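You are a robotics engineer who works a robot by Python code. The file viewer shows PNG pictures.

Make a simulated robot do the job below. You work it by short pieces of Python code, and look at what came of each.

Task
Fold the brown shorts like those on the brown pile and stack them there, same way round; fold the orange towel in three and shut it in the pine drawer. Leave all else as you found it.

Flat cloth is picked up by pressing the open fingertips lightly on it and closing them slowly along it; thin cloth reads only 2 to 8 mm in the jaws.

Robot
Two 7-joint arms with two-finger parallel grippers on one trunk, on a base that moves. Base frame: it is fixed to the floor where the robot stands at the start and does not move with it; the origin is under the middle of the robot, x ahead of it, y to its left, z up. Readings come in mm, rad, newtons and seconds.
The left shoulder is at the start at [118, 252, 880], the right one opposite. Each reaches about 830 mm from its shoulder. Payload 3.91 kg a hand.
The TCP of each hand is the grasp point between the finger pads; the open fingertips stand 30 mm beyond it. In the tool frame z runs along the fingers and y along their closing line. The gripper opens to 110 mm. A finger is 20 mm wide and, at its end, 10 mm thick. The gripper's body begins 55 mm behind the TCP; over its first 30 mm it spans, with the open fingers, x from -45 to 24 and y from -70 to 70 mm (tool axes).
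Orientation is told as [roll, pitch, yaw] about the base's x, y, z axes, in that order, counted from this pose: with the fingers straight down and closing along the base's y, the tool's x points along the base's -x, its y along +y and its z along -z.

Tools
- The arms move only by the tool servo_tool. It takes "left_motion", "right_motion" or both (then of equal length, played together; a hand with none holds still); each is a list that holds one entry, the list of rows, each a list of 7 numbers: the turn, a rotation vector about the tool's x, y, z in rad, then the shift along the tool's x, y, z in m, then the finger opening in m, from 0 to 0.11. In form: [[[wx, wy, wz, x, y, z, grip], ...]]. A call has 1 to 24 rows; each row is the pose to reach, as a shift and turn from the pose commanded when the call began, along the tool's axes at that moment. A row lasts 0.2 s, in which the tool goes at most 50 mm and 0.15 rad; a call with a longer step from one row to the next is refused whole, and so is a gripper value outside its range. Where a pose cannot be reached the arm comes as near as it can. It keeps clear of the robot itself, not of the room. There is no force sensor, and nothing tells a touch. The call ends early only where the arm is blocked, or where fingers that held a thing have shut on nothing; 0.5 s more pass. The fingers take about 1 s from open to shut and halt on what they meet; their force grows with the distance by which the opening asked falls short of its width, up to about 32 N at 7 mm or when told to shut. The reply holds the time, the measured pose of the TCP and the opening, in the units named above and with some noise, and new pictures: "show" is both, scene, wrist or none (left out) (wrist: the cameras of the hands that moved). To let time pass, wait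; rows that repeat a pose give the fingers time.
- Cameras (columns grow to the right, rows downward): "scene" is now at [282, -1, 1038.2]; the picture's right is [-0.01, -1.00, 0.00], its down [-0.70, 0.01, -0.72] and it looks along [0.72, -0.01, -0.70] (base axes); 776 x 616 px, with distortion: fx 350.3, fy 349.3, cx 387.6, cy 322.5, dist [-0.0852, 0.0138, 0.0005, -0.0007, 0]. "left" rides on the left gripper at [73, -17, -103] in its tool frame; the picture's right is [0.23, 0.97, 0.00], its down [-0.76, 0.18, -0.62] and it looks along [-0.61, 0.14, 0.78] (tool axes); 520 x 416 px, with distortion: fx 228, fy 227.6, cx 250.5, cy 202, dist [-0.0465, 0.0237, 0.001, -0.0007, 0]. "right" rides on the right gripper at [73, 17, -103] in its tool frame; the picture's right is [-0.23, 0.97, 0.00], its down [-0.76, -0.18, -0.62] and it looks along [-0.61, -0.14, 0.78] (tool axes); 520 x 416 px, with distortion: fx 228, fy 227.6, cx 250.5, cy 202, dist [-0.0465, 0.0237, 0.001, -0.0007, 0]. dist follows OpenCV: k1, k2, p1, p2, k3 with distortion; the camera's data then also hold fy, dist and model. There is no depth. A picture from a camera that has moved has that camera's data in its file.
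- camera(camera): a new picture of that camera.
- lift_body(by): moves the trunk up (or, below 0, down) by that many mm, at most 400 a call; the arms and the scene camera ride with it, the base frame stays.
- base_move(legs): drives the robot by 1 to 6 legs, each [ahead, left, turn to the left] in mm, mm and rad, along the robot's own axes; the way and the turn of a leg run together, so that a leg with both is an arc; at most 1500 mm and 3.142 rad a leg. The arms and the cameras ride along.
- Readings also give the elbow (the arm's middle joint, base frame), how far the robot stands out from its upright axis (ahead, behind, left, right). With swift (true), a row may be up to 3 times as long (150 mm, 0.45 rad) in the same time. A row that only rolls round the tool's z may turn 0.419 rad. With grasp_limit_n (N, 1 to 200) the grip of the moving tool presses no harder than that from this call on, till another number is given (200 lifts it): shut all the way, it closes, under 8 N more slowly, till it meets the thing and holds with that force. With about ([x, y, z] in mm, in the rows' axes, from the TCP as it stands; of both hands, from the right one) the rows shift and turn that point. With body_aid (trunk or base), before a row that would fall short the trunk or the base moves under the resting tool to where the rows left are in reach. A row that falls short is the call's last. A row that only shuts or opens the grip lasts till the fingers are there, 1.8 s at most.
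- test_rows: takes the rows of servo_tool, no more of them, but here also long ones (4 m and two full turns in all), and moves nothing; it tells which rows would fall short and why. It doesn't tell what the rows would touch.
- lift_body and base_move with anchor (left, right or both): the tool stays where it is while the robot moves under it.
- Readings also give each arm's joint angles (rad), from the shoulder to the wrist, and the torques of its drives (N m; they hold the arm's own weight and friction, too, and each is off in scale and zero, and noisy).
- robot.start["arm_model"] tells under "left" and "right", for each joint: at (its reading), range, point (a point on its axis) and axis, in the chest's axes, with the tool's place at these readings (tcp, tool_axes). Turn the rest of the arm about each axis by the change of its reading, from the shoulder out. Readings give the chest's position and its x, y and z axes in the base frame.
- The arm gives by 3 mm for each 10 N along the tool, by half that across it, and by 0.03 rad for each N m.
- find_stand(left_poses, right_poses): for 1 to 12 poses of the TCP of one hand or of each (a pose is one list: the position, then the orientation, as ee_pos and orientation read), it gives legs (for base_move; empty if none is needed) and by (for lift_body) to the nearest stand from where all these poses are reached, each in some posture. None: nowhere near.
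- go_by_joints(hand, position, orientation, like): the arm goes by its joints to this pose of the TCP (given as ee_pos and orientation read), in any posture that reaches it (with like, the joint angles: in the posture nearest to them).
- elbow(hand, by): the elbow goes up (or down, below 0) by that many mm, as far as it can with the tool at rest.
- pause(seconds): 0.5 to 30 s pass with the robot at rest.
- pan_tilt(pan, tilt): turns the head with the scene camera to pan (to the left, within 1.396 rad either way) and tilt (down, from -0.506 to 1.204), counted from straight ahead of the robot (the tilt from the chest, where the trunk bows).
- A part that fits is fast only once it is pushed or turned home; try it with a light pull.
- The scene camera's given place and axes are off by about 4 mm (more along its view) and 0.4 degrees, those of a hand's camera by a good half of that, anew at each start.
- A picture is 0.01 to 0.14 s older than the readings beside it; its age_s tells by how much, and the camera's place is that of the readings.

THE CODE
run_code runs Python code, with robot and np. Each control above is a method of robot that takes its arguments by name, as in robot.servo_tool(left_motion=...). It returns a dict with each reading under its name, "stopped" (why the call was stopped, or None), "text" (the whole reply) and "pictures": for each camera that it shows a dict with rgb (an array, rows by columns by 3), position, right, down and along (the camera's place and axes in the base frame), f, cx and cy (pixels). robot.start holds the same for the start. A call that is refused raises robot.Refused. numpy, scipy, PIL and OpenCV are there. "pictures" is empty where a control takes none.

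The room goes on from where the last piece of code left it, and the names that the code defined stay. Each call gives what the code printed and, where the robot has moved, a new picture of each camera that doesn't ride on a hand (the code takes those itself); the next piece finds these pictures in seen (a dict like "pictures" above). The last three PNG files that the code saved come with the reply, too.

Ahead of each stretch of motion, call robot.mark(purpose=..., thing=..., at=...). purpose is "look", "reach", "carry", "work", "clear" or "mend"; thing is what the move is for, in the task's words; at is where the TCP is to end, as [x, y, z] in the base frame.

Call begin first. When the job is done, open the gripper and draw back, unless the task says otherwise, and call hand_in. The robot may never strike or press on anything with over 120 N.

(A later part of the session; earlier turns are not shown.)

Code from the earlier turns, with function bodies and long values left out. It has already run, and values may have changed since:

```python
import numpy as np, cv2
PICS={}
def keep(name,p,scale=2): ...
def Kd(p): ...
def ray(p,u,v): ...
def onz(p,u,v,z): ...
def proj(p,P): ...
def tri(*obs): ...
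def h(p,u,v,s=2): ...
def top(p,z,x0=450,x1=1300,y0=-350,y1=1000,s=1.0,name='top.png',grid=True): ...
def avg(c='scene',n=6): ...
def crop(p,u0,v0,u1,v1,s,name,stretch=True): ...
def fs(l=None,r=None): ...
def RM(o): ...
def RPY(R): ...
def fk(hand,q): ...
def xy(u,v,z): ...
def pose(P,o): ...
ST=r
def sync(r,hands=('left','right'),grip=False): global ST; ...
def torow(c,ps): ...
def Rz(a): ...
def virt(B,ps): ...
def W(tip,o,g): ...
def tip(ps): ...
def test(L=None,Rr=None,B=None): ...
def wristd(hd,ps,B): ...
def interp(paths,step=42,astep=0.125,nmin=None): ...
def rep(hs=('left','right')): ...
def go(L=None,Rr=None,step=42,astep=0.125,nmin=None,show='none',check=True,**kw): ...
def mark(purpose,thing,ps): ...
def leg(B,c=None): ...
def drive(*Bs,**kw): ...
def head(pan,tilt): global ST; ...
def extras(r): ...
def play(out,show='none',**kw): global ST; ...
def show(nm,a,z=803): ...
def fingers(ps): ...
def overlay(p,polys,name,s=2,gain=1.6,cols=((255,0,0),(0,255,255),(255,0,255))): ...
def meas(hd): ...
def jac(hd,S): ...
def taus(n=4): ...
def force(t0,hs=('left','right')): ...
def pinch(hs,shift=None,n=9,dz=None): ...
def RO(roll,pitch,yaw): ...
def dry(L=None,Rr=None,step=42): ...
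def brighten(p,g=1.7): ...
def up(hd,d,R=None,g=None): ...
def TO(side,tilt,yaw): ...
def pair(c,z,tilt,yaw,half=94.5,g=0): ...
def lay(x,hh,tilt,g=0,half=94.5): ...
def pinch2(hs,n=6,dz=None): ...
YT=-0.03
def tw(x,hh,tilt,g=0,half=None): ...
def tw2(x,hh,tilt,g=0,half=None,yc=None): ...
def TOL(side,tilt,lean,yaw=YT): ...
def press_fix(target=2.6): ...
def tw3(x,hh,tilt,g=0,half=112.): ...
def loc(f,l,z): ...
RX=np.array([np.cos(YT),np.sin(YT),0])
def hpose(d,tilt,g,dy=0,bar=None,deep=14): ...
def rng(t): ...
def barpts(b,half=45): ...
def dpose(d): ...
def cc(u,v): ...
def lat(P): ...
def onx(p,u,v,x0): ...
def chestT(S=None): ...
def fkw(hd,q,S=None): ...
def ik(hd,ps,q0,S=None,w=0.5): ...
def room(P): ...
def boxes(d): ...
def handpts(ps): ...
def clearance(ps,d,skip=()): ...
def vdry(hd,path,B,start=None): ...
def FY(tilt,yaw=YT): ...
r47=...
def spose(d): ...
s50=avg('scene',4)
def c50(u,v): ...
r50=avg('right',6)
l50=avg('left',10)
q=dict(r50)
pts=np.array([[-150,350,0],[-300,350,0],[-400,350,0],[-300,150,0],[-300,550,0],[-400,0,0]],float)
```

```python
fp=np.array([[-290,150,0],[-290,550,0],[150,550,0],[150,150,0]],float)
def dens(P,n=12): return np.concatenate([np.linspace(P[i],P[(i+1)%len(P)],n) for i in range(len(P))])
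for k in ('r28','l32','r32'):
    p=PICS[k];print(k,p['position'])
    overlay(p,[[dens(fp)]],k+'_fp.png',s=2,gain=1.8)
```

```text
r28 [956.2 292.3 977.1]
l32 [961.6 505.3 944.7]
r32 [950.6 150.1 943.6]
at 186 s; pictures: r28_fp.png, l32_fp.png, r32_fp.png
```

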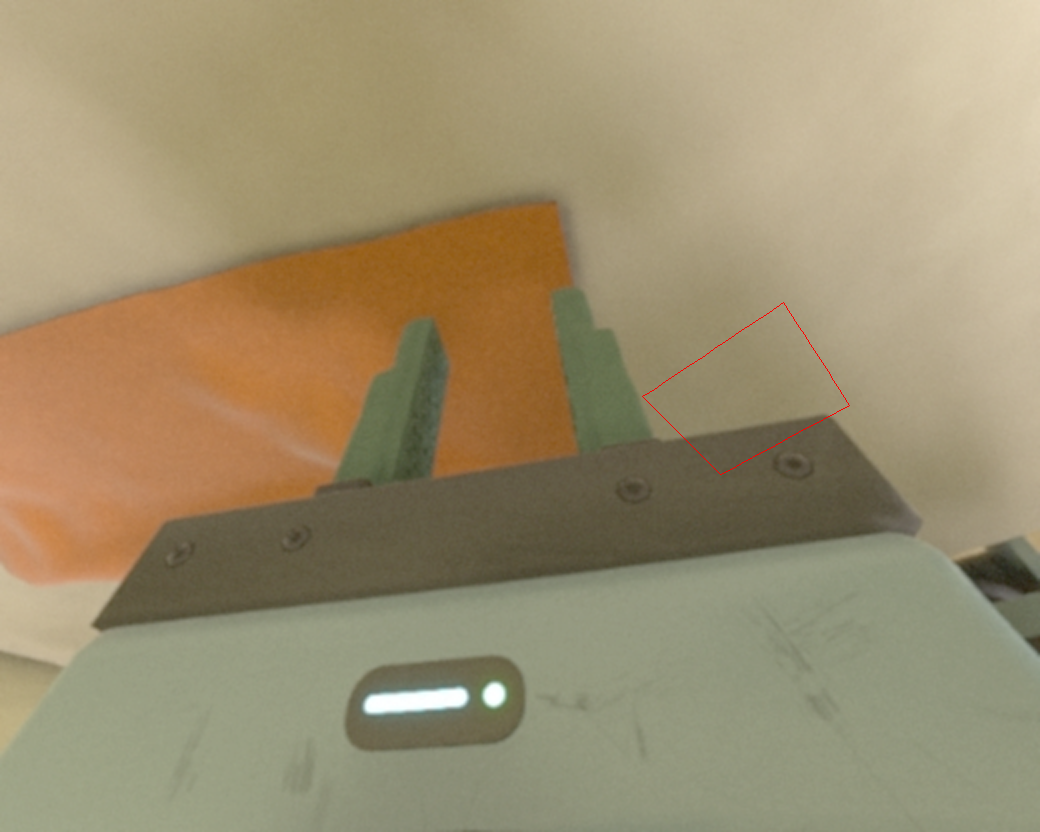

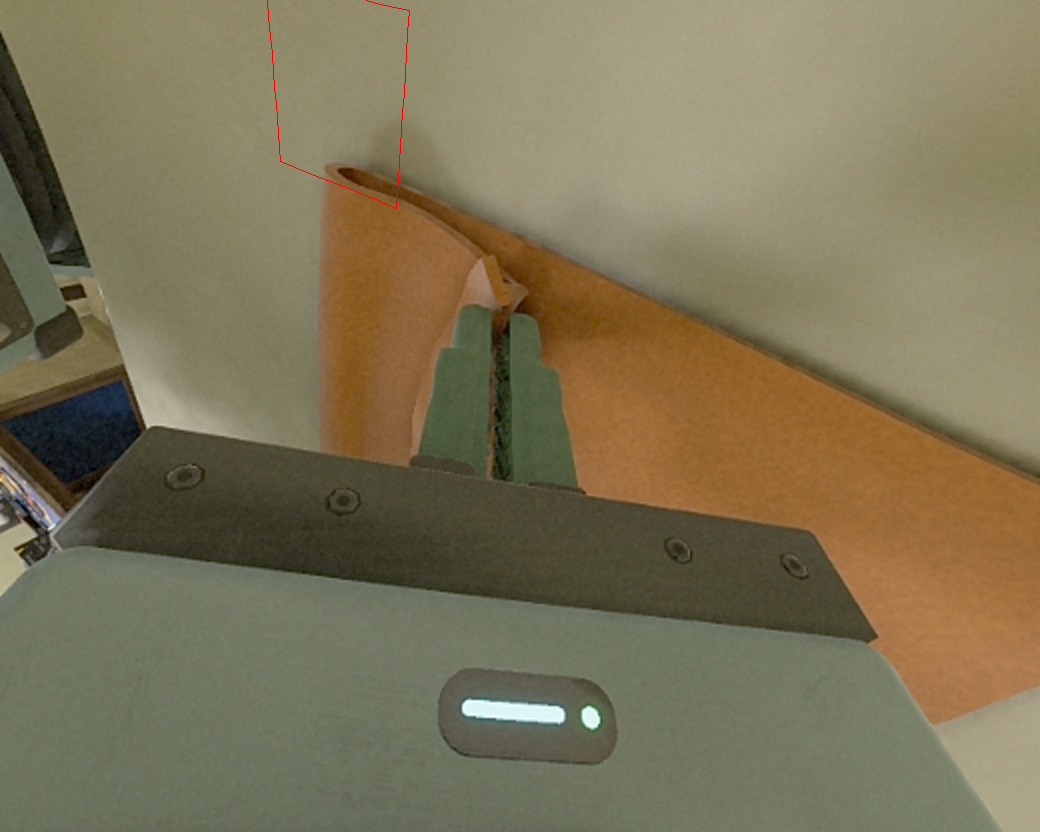

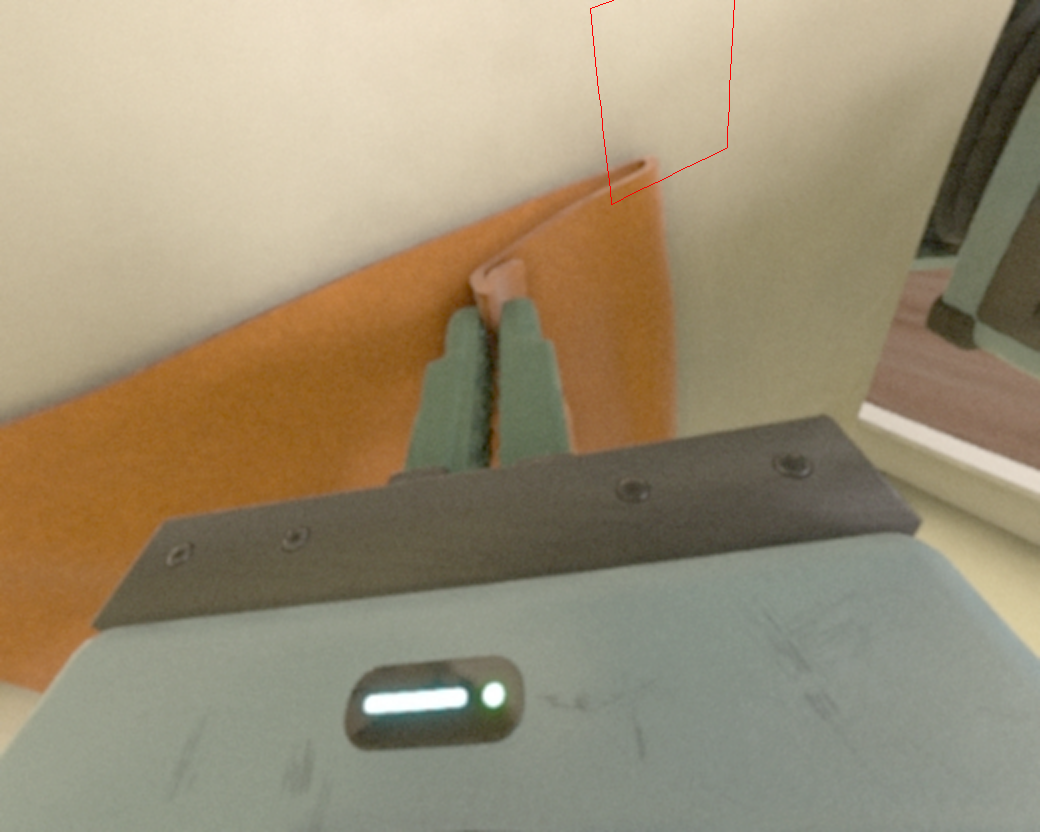

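```python
mark('reach','orange towel',(455,246,825) and np.array([430.,246,830]))
before=tip(meas('left'))
drive((18,354,YT),anchor='left')
print(tip(meas('left'))-before)
l51=avg('left',3);keep('l51',l51)
s51=avg('scene',6);keep('s51',s51)
```

```text
base [16.6, 353.6, -0.031] dt 5.0 None [] chest [69.0, 352.6, 1122.1] out [560.0, 300.0, 360.0, 600.0]
t 189.8 left tip [547.1 343.  813.2] err [0. 0. 0.] rpy [ 0.002 -0.184 -0.037] grip 99.9 elbow [421.9, 639.8, 1053.0] q [1.894, 0.232, -1.59, 1.58, 1.213, -1.475, 1.367] tau [16.55, -0.6, 6.72, -0.17, -0.01, -0.09, 0.03]
t 189.8 right tip [-26.3 -12.9 727.6] err [0. 0. 0.] rpy [-1.2   -0.003  1.536] grip 40.0 elbow [-50.1, -182.1, 985.9] q [-0.241, 1.115, -1.623, 1.794, -1.827, -1.908, 0.848] tau [-10.04, 7.02, -5.06, 2.1, -0.69, -0.74, -0.13]
[-2.372  0.134  0.166]
at 190 s; pictures: scene, l51.png, s51.png
```

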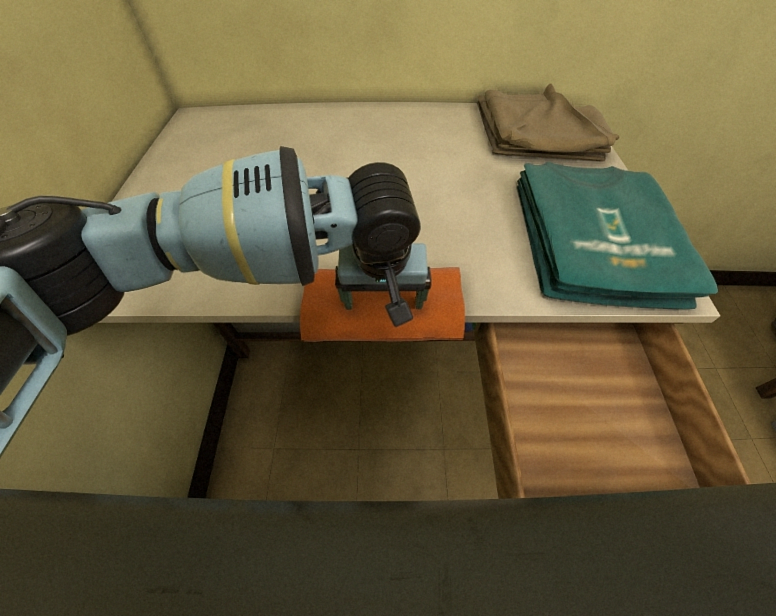

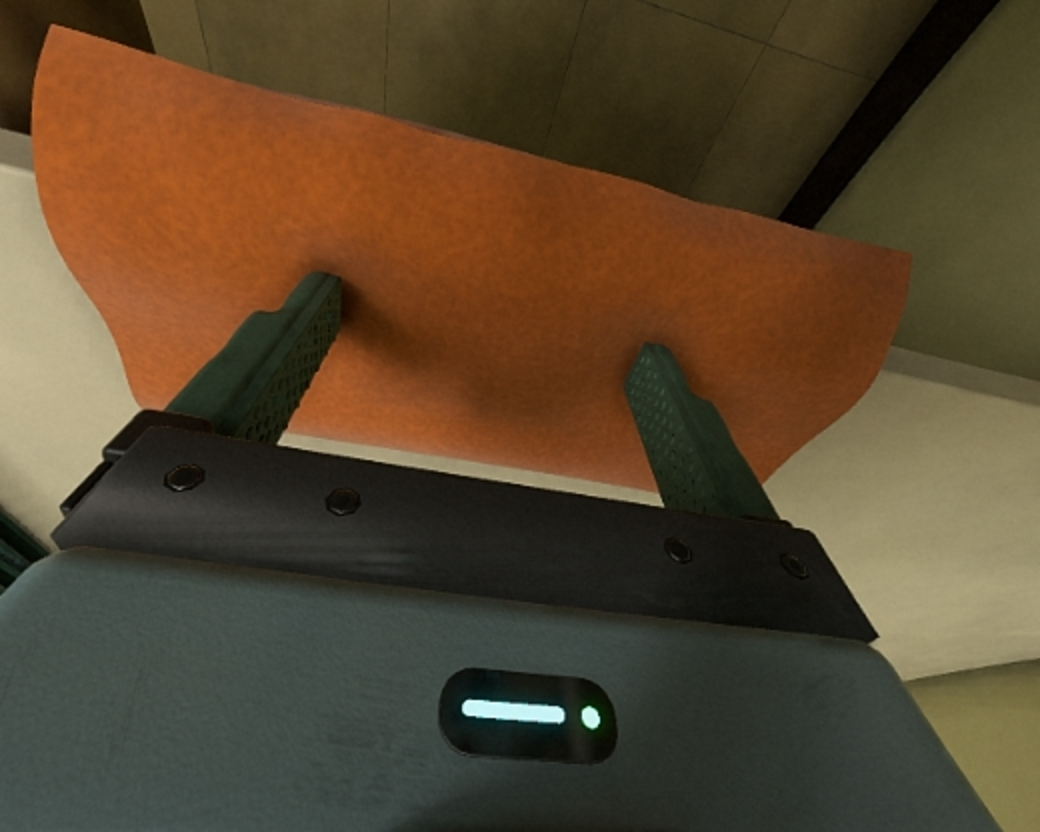

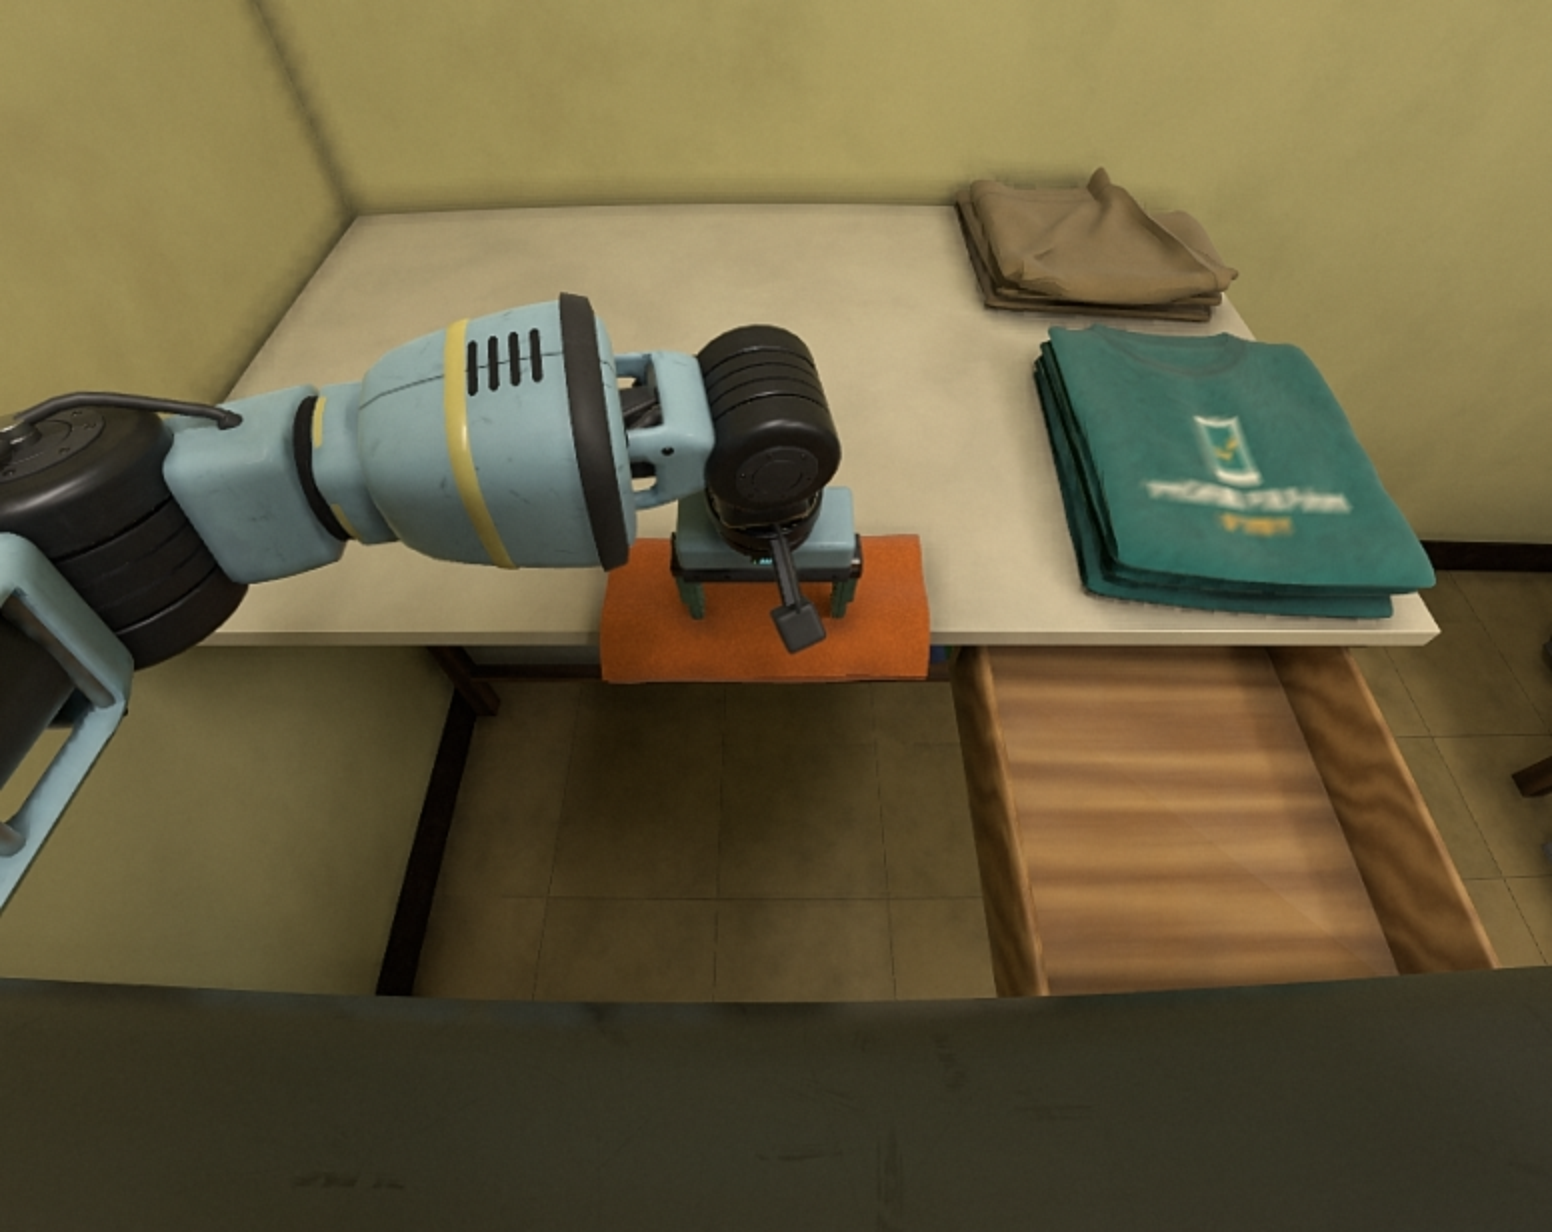

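```python
D=305;Bc=ST['robot x, y, heading']
print('flap right corner',tri(c50(1148,603),h(s51,926,677),h(l51,52,25)))
print('flap left corner',tri(c50(180,610),h(s51,604,679),h(l51,911,253)))
crop(s51,290,300,480,355,7,'c1.png')
PRE=W((450,247,800),TO(-1,1.35,YT),90)
dR=[W((150,-35,822),TO(-1,1.35,0.0),40),W((335,-20,858),TO(-1,1.45,0.1),45),W((435,150,856),TO(-1,1.42,0.2),65),W((440,232,832),TO(-1,1.38,0.08),80),PRE]
out=interp({'right':dR})['right']
print([(tuple(tip(x).round().astype(int).tolist()),wristd('right',x,Bc),clearance(x,D)) for x in out])
print(dry(None,dR))
```

```text
flap right corner (array([489.724, 216.132, 785.568]), [3.7, 2.3, 5.7])
flap left corner (array([497.624, 475.921, 785.124]), [4.4, 2.5, 6.7])
[((7, -20, 751), 416, (167, 'handle')), ((41, -27, 773), 387, (142, 'handle')), ((76, -31, 792), 359, (114, 'handle')), ((112, -34, 809), 334, (91, 'handle')), ((149, -35, 822), 313, (74, 'front')), ((188, -34, 832), 294, (43, 'front')), ((230, -32, 842), 278, (40, 'front')), ((272, -28, 850), 269, (41, 'front')), ((310, -24, 856), 268, (26, 'front')), ((340, -19, 858), 272, (28, 'front')), ((367, 0, 858), 270, (32, 'front')), ((393, 34, 857), 265, (35, 'front')), ((414, 76, 857), 262, (41, 'front')), ((429, 119, 856), 264, (39, 'wl')), ((436, 158, 855), 266, (38, 'wl')), ((438, 198, 847), 278, (31, 'wl')), ((440, 231, 832), 302, (38, 'wl')), ((450, 247, 800), 344, (26, 'wl'))]
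(18, 'every row is in reach')
at 190 s; pictures: scene, c1.png
```

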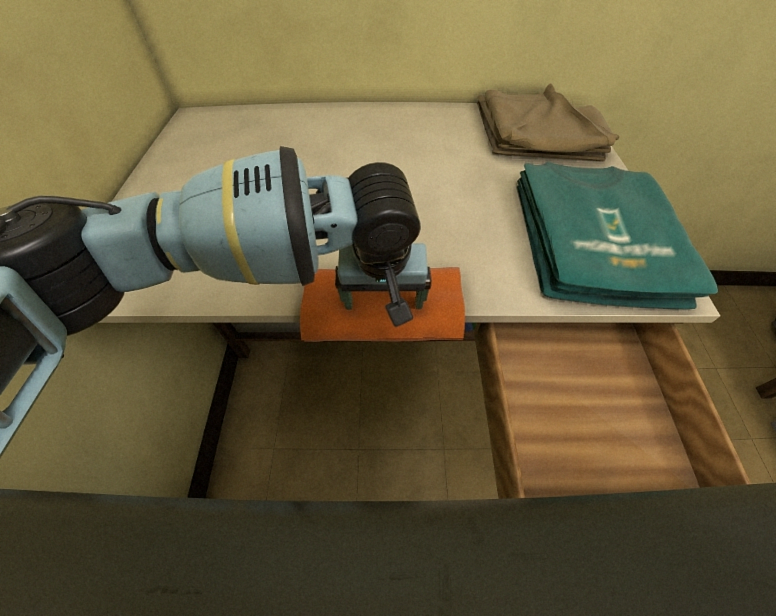

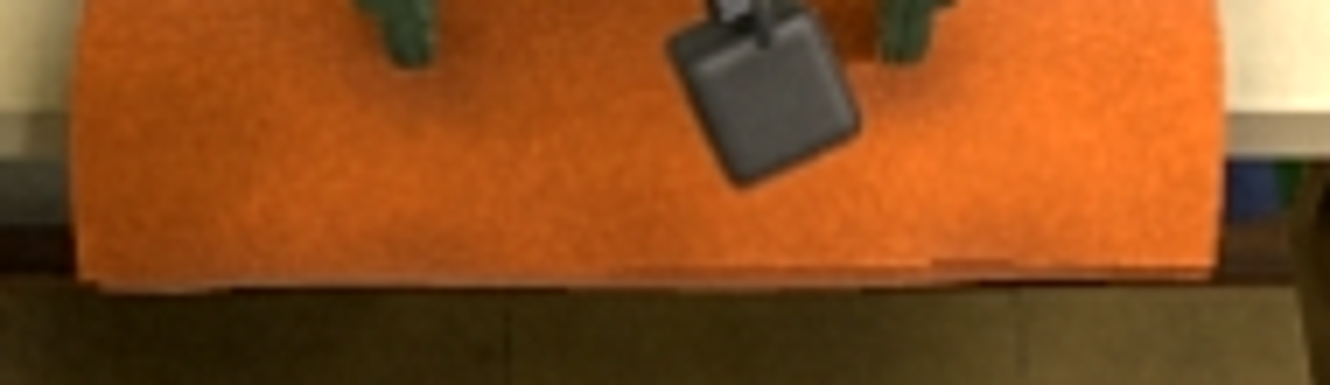

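```python
def armclear(hd,q,d,S=None):
    p,R,pts=fkw(hd,q,S);P=room(np.linspace(pts[3],pts[5],10));o={}
    for k,(a,b) in boxes(d).items(): o[k]=float(np.linalg.norm(np.maximum(np.maximum(np.array(a)-P,P-np.array(b)),0),axis=1).min())-62
    k=min(o,key=o.get);return round(o[k]),k,pts[3].round().tolist()
q=np.array(ST['right_joint angles'])
for x in out:
    q,e=ik('right',x,q);print(q.round(2),round(e,1),armclear('right',q,D))
```

```text
[-0.22  1.21 -1.61  1.92 -1.85 -1.89  0.81] 0.0 (271, 'front', [-29.0, -198.0, 1005.0])
[-0.2   1.31 -1.6   2.04 -1.86 -1.87  0.79] 0.0 (268, 'front', [-8.0, -211.0, 1025.0])
[-0.17  1.4  -1.58  2.15 -1.86 -1.84  0.77] 0.0 (261, 'front', [12.0, -221.0, 1045.0])
[-0.13  1.48 -1.54  2.24 -1.84 -1.81  0.77] 0.0 (245, 'handle', [31.0, -227.0, 1063.0])
[-0.09  1.55 -1.5   2.32 -1.81 -1.76  0.77] 0.0 (220, 'handle', [47.0, -231.0, 1080.0])
[-0.03  1.62 -1.44  2.38 -1.75 -1.68  0.78] 0.0 (193, 'handle', [62.0, -233.0, 1098.0])
[ 0.03  1.67 -1.36  2.44 -1.67 -1.59  0.79] 0.0 (165, 'front', [74.0, -234.0, 1114.0])
[ 0.11  1.71 -1.27  2.47 -1.57 -1.49  0.8 ] 0.0 (132, 'front', [81.0, -234.0, 1126.0])
[ 0.17  1.72 -1.18  2.47 -1.48 -1.39  0.79] 0.0 (104, 'front', [83.0, -234.0, 1128.0])
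[ 0.23  1.69 -1.11  2.46 -1.42 -1.29  0.78] 0.0 (82, 'front', [83.0, -234.0, 1123.0])
[ 0.29  1.63 -1.04  2.47 -1.32 -1.18  0.7 ] 0.0 (68, 'front', [80.0, -234.0, 1103.0])
[ 0.36  1.5  -0.99  2.48 -1.19 -1.08  0.52] 0.0 (59, 'front', [76.0, -230.0, 1062.0])
[ 0.46  1.33 -0.98  2.49 -1.05 -1.01  0.29] 0.0 (55, 'front', [79.0, -217.0, 1008.0])
[ 0.55  1.16 -1.02  2.49 -0.93 -1.    0.07] 0.0 (55, 'front', [91.0, -195.0, 956.0])
[ 0.61  1.   -1.06  2.48 -0.86 -1.05 -0.1 ] 0.0 (55, 'front', [105.0, -167.0, 914.0])
[ 0.64  0.79 -1.12  2.44 -0.86 -1.17 -0.25] 0.0 (48, 'front', [117.0, -120.0, 864.0])
[ 0.64  0.63 -1.16  2.35 -0.91 -1.25 -0.31] 0.0 (29, 'front', [123.0, -75.0, 831.0])
[ 0.63  0.48 -1.16  2.2  -0.97 -1.33 -0.29] 0.0 (4, 'front', [125.0, -32.0, 809.0])
at 190 s; pictures: none, as the robot has not moved
```

```python
dR=[W((150,-35,822),TO(-1,1.35,0.0),40),W((335,-20,858),TO(-1,1.45,0.1),45),W((438,140,858),TO(-1,1.42,0.2),65),W((455,215,845),TO(-1,1.36,0.1),85)]
mark('reach','orange towel',dR[-1])
go(None,dR)
print(armclear('right',np.array(ST['right_joint angles']),D))
r52=avg('right',6);PICS['r52']=r52;overlay(r52,[fingers(meas('right'))],'r52.png',s=3)
```

```text
t 193.7 right tip [455.2 215.4 845. ] err [0.2 0.4 0. ] rpy [-1.36  0.    1.67] grip 84.7 elbow [120.9, -84.9, 838.0] q [0.627, 0.66, -1.044, 2.393, -0.784, -1.194, -0.379] tau [5.4, 2.44, 3.76, 6.26, -0.89, 0.39, -0.09]
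(37, 'front', [121.0, -85.0, 838.0])
at 194 s; pictures: scene, r52.png
```

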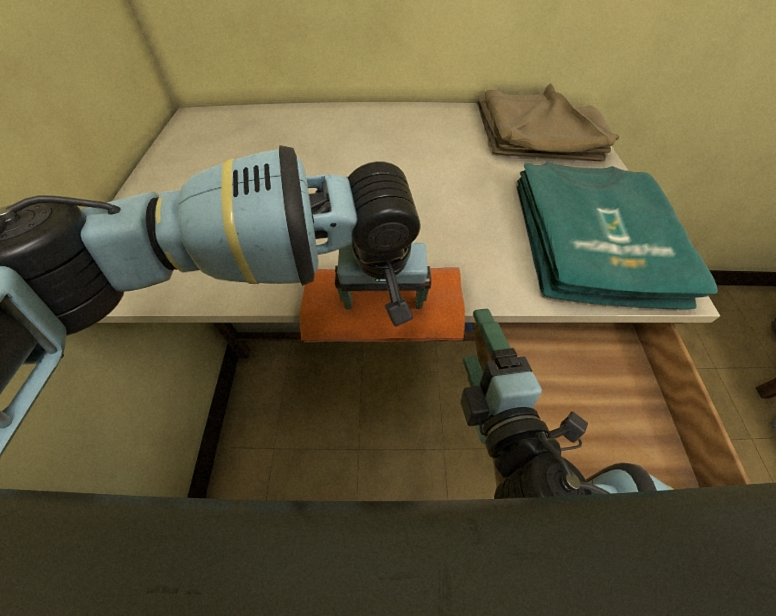

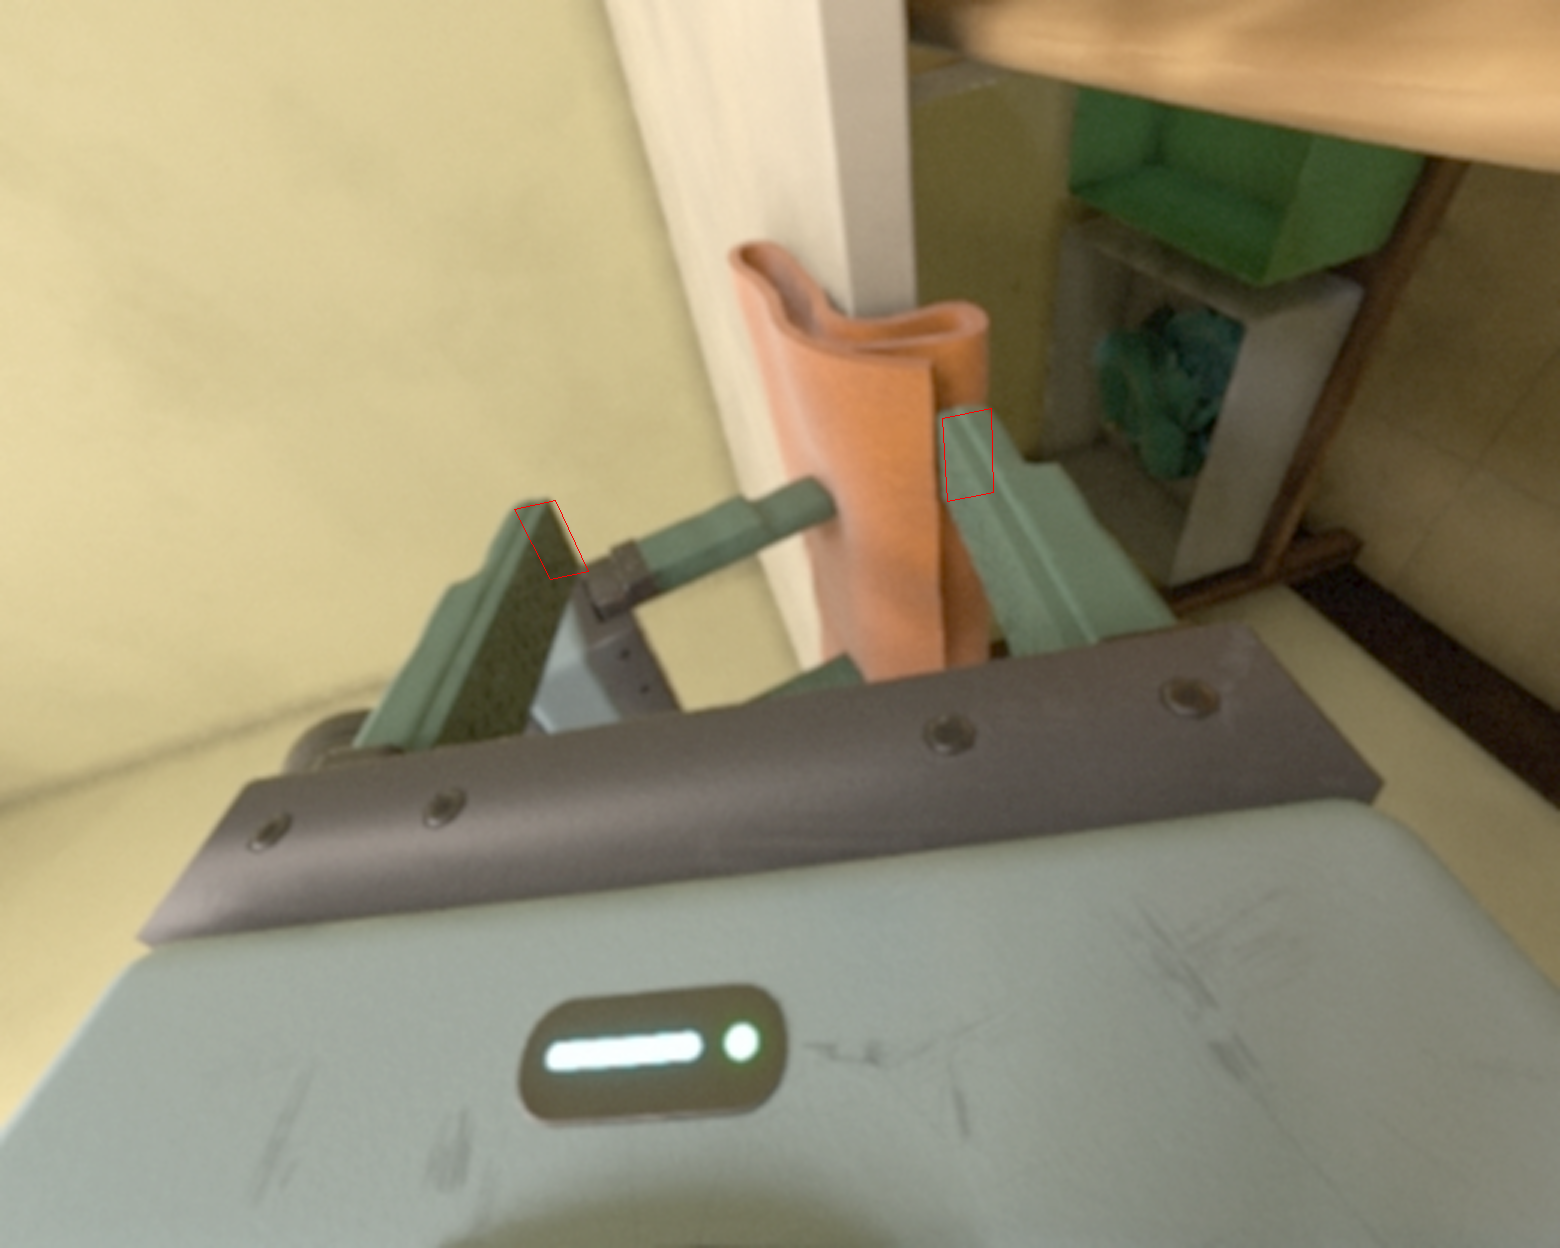

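```python
def ony(p,u,v,y):
    o,r=ray(p,u,v);return o+r*(y-o[1])/r[1]
print('flap corner',tri(h(r52,931,361,3),h(s51,926,677),h(l51,52,25)))
for y in (210,215):
    print(y)
    for nm,uv in dict(flap=(931,361),loopbottom=(988,320),loopin=(958,301),loopout=(968,340),under=(890,318),edgetop=(848,316),edgebot=(917,305),far=(745,243),topbend=(820,347)).items():
        print('  ',nm,ony(*h(r52,*uv,3),y).round(1))
# table edge as the hand camera sees it
for uv in [(820,2),(846,300)]: print(onz(*h(r52,*uv,3),797.5).round(1),onz(*h(r52,*uv,3),800).round(1))
crop(r52,230,65,350,150,10,'c1.png')
```

```text
flap corner (array([492.268, 215.835, 785.241]), [1.0, 4.3, 3.5])
210
   flap [482.1 210.  790.7]
   loopbottom [494.6 210.  769. ]
   loopin [511.1 210.  769.6]
   loopout [487.1 210.  778.4]
   under [513.2 210.  789.1]
   edgetop [522.9 210.  798.3]
   edgebot [516.4 210.  779.6]
   far [620.8 210.  807.6]
   topbend [508.2 210.  811.6]
215
   flap [491.5 215.  786.6]
   loopbottom [504.8 215.  763.7]
   loopin [522.4 215.  764.2]
   loopout [496.8 215.  773.6]
   under [524.5 215.  785. ]
   edgetop [534.8 215.  794.7]
   edgebot [528.  215.  774.9]
   far [638.8 215.  804.6]
   topbend [519.2 215.  808.8]
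[519.  138.6 797.5] [510.9 138.2 800. ]
[525.7 206.4 797.5] [517.3 203.1 800. ]
at 194 s; pictures: c1.png
```

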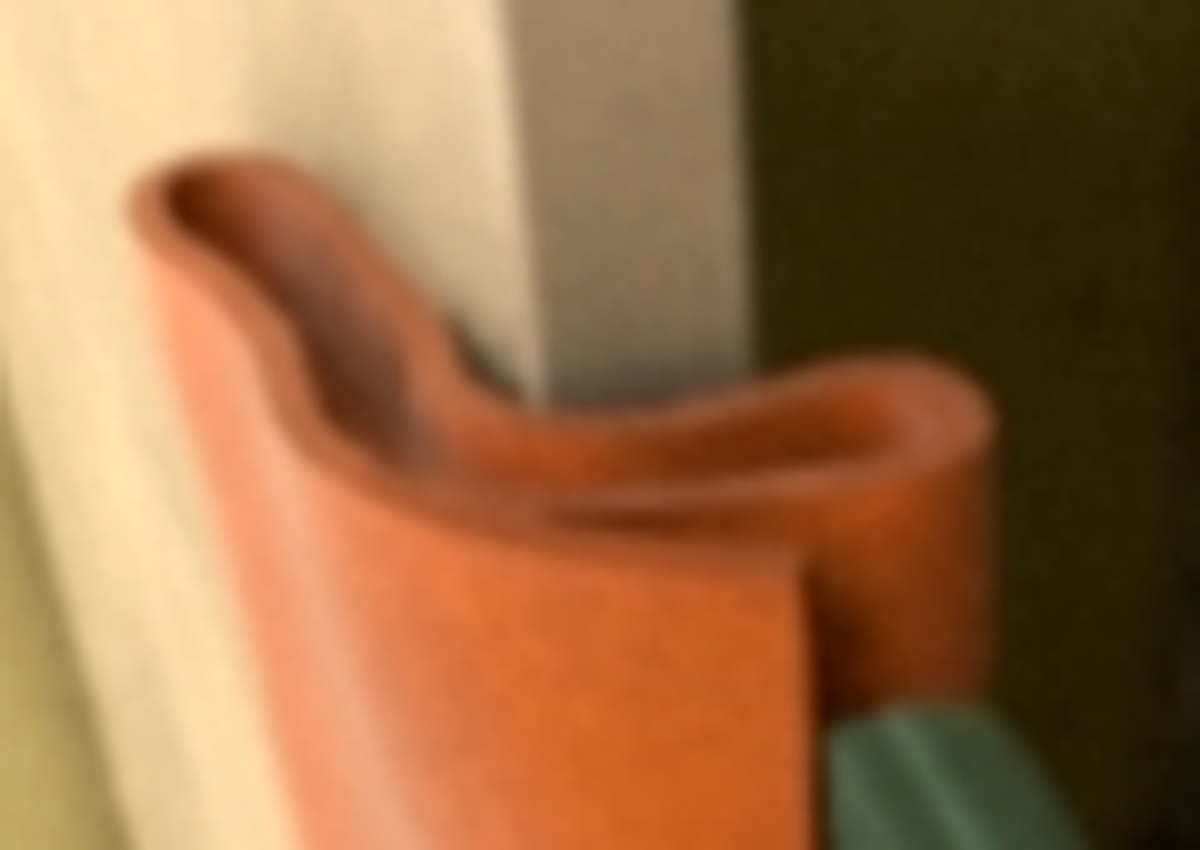

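```python
def EP(side,T,g,y,tilt=1.2,dz=0):
    "pose from the lower pad's tip T=(x,z), x measured at y=344 along the room"
    R=TO(side,tilt,YT);n=Rz(YT)@np.array([np.cos(tilt),0,np.sin(tilt)])
    return W(np.array([T[0],y,T[1]+dz])+n*g/2,R,g)
YR=243
app=[EP(-1,(468,760),105,YR-3),EP(-1,(500,746),105,YR),EP(-1,(529,738),105,YR)]
swing=[EP(-1,T,g,YR) for T,g in [((531,748),104),((523,756),100),((516,767),94),((514,780),86),((516,791),78),((519,799),70)]]
print(test(None,app+swing+[EP(-1,(519,799),8,YR)]))
q=np.array(ST['right_joint angles'])
for x in interp({'right':app+swing})['right']:
    q,e=ik('right',x,q);print(q.round(2),round(e,1),armclear('right',q,D),clearance(x,D))
```

```text
every row is in reach
[ 0.67  0.52 -1.04  2.3  -0.71 -1.31 -0.45] 0.0 (16, 'front', [137.0, -44.0, 817.0]) (47, 'wl')
[ 0.72  0.43 -1.02  2.18 -0.64 -1.33 -0.46] 0.0 (0, 'front', [156.0, -19.0, 810.0]) (43, 'table')
[ 0.79  0.4  -0.99  2.04 -0.59 -1.25 -0.44] 0.0 (-11, 'front', [179.0, -10.0, 814.0]) (29, 'table')
[ 0.79  0.4  -0.98  2.11 -0.57 -1.3  -0.48] 0.0 (-8, 'front', [181.0, -11.0, 815.0]) (9, 'table')
[ 0.81  0.4  -0.97  2.17 -0.54 -1.36 -0.53] 0.0 (-10, 'front', [187.0, -10.0, 817.0]) (0, 'table')
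at 194 s; pictures: scene
```

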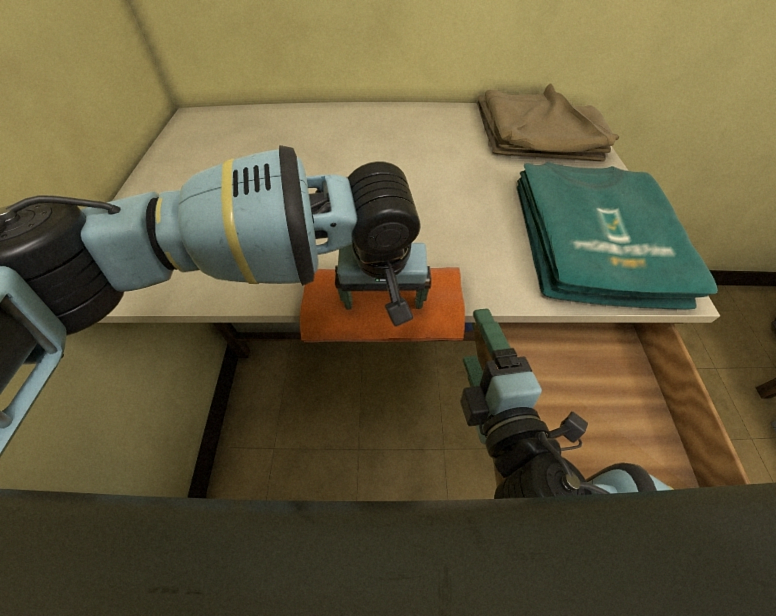

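```python
mark('reach','orange towel',app[-1])
r=robot.elbow(hand='right',by=120);ST=r;print(r['stopped'],extras(r));rep()
q=np.array(ST['right_joint angles']);okk=True
for x in interp({'right':app+swing})['right']:
    q,e=ik('right',x,q);a=armclear('right',q,D);print(q.round(2),round(e,1),a);okk&=a[0]>35
if okk:
    go(None,app,step=[35,30,22])
    print(armclear('right',np.array(ST['right_joint angles']),D))
    r53=avg('right',6);PICS['r53']=r53;overlay(r53,[fingers(meas('right'))],'r53.png',s=3)
    l53=avg('left',3);PICS['l53']=l53;overlay(l53,[fingers(meas('right'))],'l53.png',s=2)
```

```text
None []
t 195.8 left tip [547.  342.8 814.5] err [-0.1 -0.2  1.3] rpy [ 0.002 -0.184 -0.037] grip 99.9 elbow [421.9, 639.8, 1053.0] q [1.895, 0.232, -1.587, 1.581, 1.215, -1.478, 1.367] tau [17.23, -0.66, 6.93, -0.6, -0.11, -0.05, -0.05]
t 195.8 right tip [454.9 215.3 844.8] err [-0.1  0.2 -0.3] rpy [-1.361 -0.003  1.672] grip 84.7 elbow [287.0, -105.9, 952.0] q [1.478, 0.721, -1.937, 2.395, -0.648, -1.655, 0.152] tau [9.29, 0.76, 5.36, 4.08, -1.01, -0.28, -0.16]
[ 1.45  0.6  -1.85  2.3  -0.48 -1.72  0.14] 0.0 (65, 'front', [303.0, -73.0, 936.0])
[ 1.45  0.55 -1.78  2.19 -0.36 -1.68  0.15] 0.0 (70, 'wl', [312.0, -57.0, 932.0])
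[ 1.48  0.53 -1.76  2.04 -0.32 -1.55  0.17] 0.0 (60, 'wl', [319.0, -51.0, 938.0])
[ 1.5   0.54 -1.74  2.11 -0.29 -1.6   0.14] 0.0 (77, 'wl', [321.0, -55.0, 943.0])
[ 1.52  0.55 -1.72  2.17 -0.25 -1.64  0.11] 0.0 (97, 'wl', [325.0, -57.0, 952.0])
t 197.3 right tip [548.2 242.3 786.8] err [ 0.1 -0.3 -0.2] rpy [-1.202 -0.002  1.545] grip 104.7 elbow [320.1, -52.0, 938.1] q [1.48, 0.531, -1.754, 2.025, -0.316, -1.532, 0.175] tau [13.1, 0.06, 6.76, 3.48, -1.03, -0.23, -0.16]
(59, 'wl', [320.0, -52.0, 938.0])
at 197 s; pictures: scene, r53.png, l53.png
```

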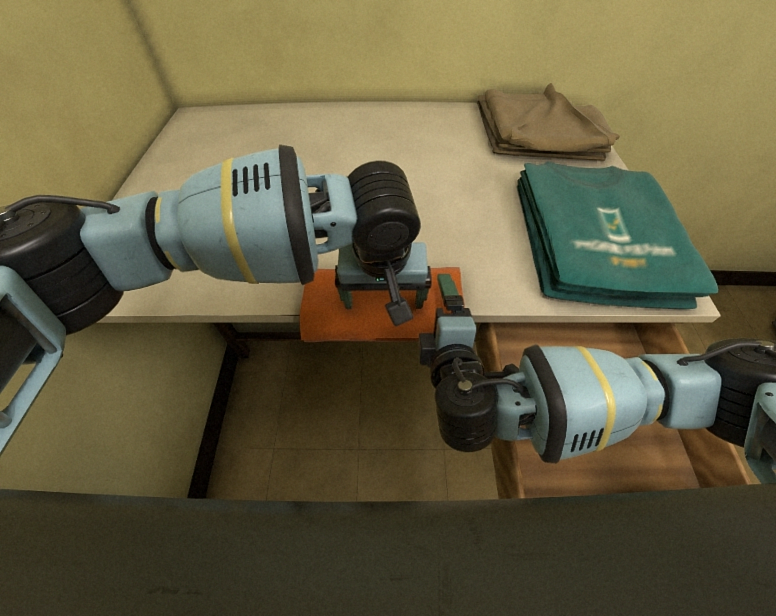

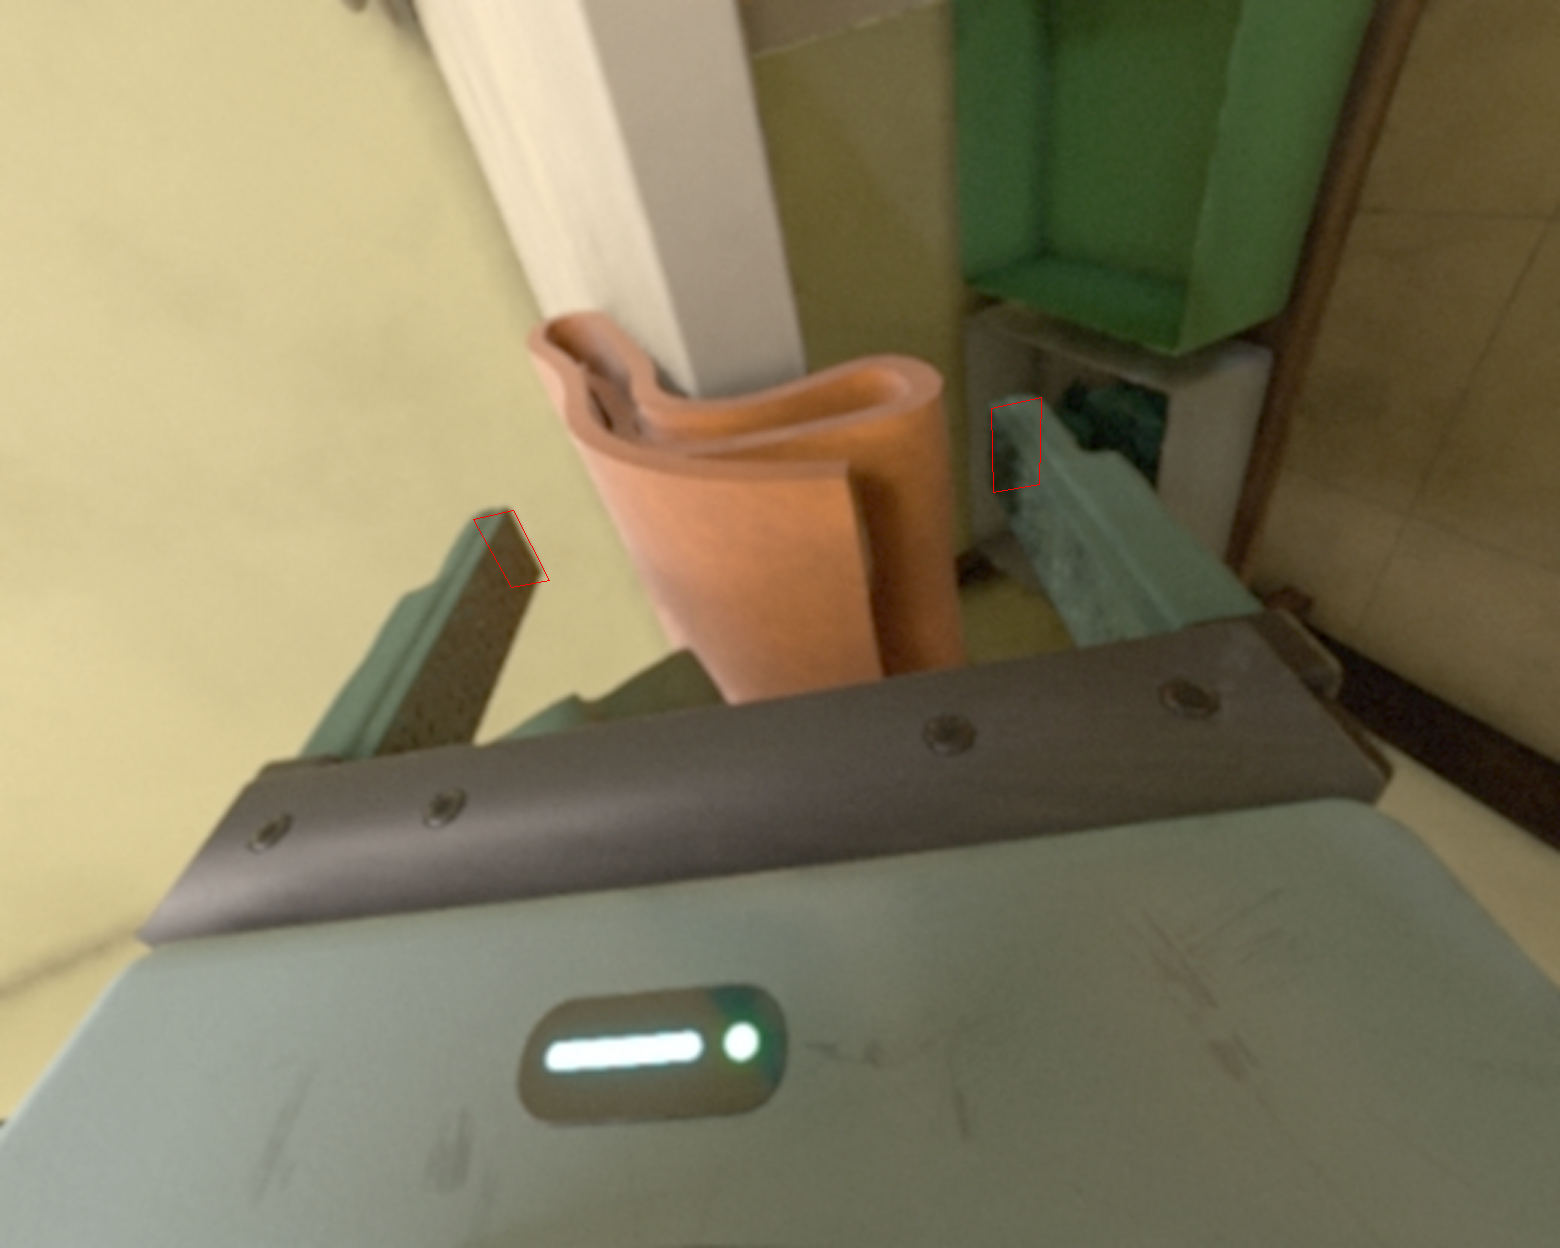

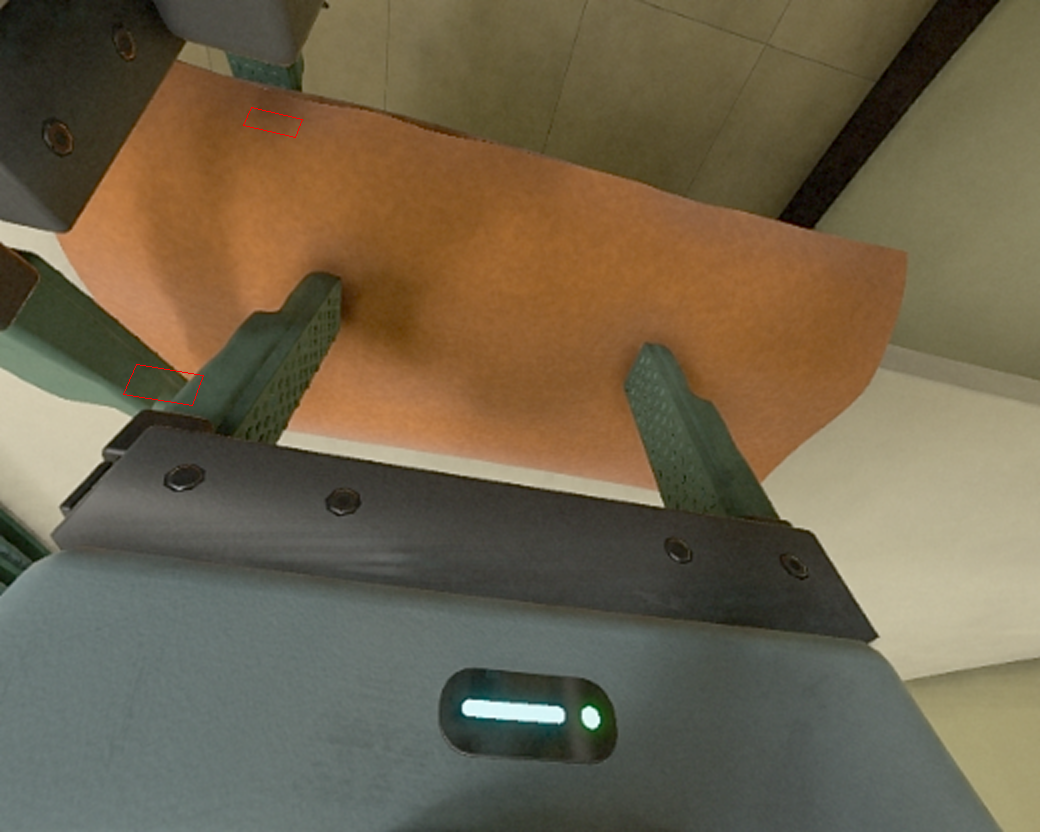

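```python
fc=tri(h(r52,931,361,3),h(r53,848,466,3));print('flap',fc)
print('loop inner end',tri(h(r52,970,321,3),h(r53,908,384,3)))
print('far inner end',tri(h(r52,741,257,3),h(r53,546,334,3)))
def plane(p,a,b):
    o,r1=ray(*h(p,*a,3));_,r2=ray(*h(p,*b,3));n=np.cross(r1,r2);return n,n@o
def edge(l1,l2,y):
    A=np.array([l1[0],l2[0],[0,1,0]]);return np.linalg.solve(A,[l1[1],l2[1],y])
print('top edge',edge(plane(r52,(820,2),(847,310)),plane(r53,(582,2),(697,395)),200))
print('bottom edge',edge(plane(r52,(906,2),(916,300)),plane(r53,(738,2),(806,372)),200))
for y in (210,213,216):
    print(y,[ (nm,ony(*h(r53,*uv,3),y)[[0,2]].round(1).tolist()) for nm,uv in dict(flap=(848,466),bottom=(942,378),inn=(895,355),out=(905,412)).items()])
def onxz(p,u,v,z): return onz(p,u,v,z)
for z in (797,800): print(z,onz(*h(r53,697,395,3),z).round(1),onz(*h(r53,640,210,3),z).round(1))
print('bottom at x=523',[onx(*h(r53,*uv,3),np.array([523,210,0])@RX).round(1) for uv in ((806,372),(697,395))])
```

```text
flap (array([622.582, 283.966, 731.081]), [0.6, 0.6])
loop inner end (array([480.709, 201.322, 781.717]), [0.9, 0.9])
far inner end (array([590.683, 204.808, 814.192]), [1.3, 1.3])
top edge [537.601 200.    793.58 ]
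bottom edge [505.951 200.    784.039]
210 [('flap', [486.1, 788.7]), ('bottom', [500.1, 766.3]), ('inn', [514.9, 765.3]), ('out', [494.2, 776.0])]
213 [('flap', [491.7, 786.4]), ('bottom', [506.7, 762.2]), ('inn', [522.7, 761.2]), ('out', [500.4, 772.6])]
216 [('flap', [497.2, 784.1]), ('bottom', [513.4, 758.1]), ('inn', [530.6, 757.0]), ('out', [506.6, 769.3])]
797 [521.1 207.  797. ] [521.9 180.4 797. ]
800 [506.2 202.1 800. ] [506.9 179.2 800. ]
bottom at x=523 [array([523. , 210.4, 777.7]), array([522.9, 207.6, 796.6])]
at 197 s; pictures: none, as the robot has not moved
```

```python
SW=[((537,741),105),((540,746),105),((529,753),102),((520,764),96),((514,777),90),((512,788),82),((516,796),74),((519,799),66)]
swing=[EP(-1,T,g,YR) for T,g in SW]
t=test(None,swing);print(t)
if 'every row' in t:
    mark('reach','orange towel',swing[-1])
    play({'right':swing})
    r54=avg('right',6);PICS['r54']=r54;overlay(r54,[fingers(meas('right'))],'r54.png',s=3)
    l54=avg('left',3);PICS['l54']=l54;overlay(l54,[fingers(meas('right'))],'l54.png',s=2)
```

```text
every row is in reach
t 199.1 right tip [530.5 242.1 829.9] err [-0.5 -0.7  0.1] rpy [-1.201 -0.003  1.545] grip 65.9 elbow [323.9, -59.0, 950.9] q [1.52, 0.555, -1.721, 2.171, -0.262, -1.634, 0.112] tau [12.73, -0.46, 6.7, 2.92, -1.18, -0.11, -0.06]
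at 199 s; pictures: scene, r54.png, l54.png
```

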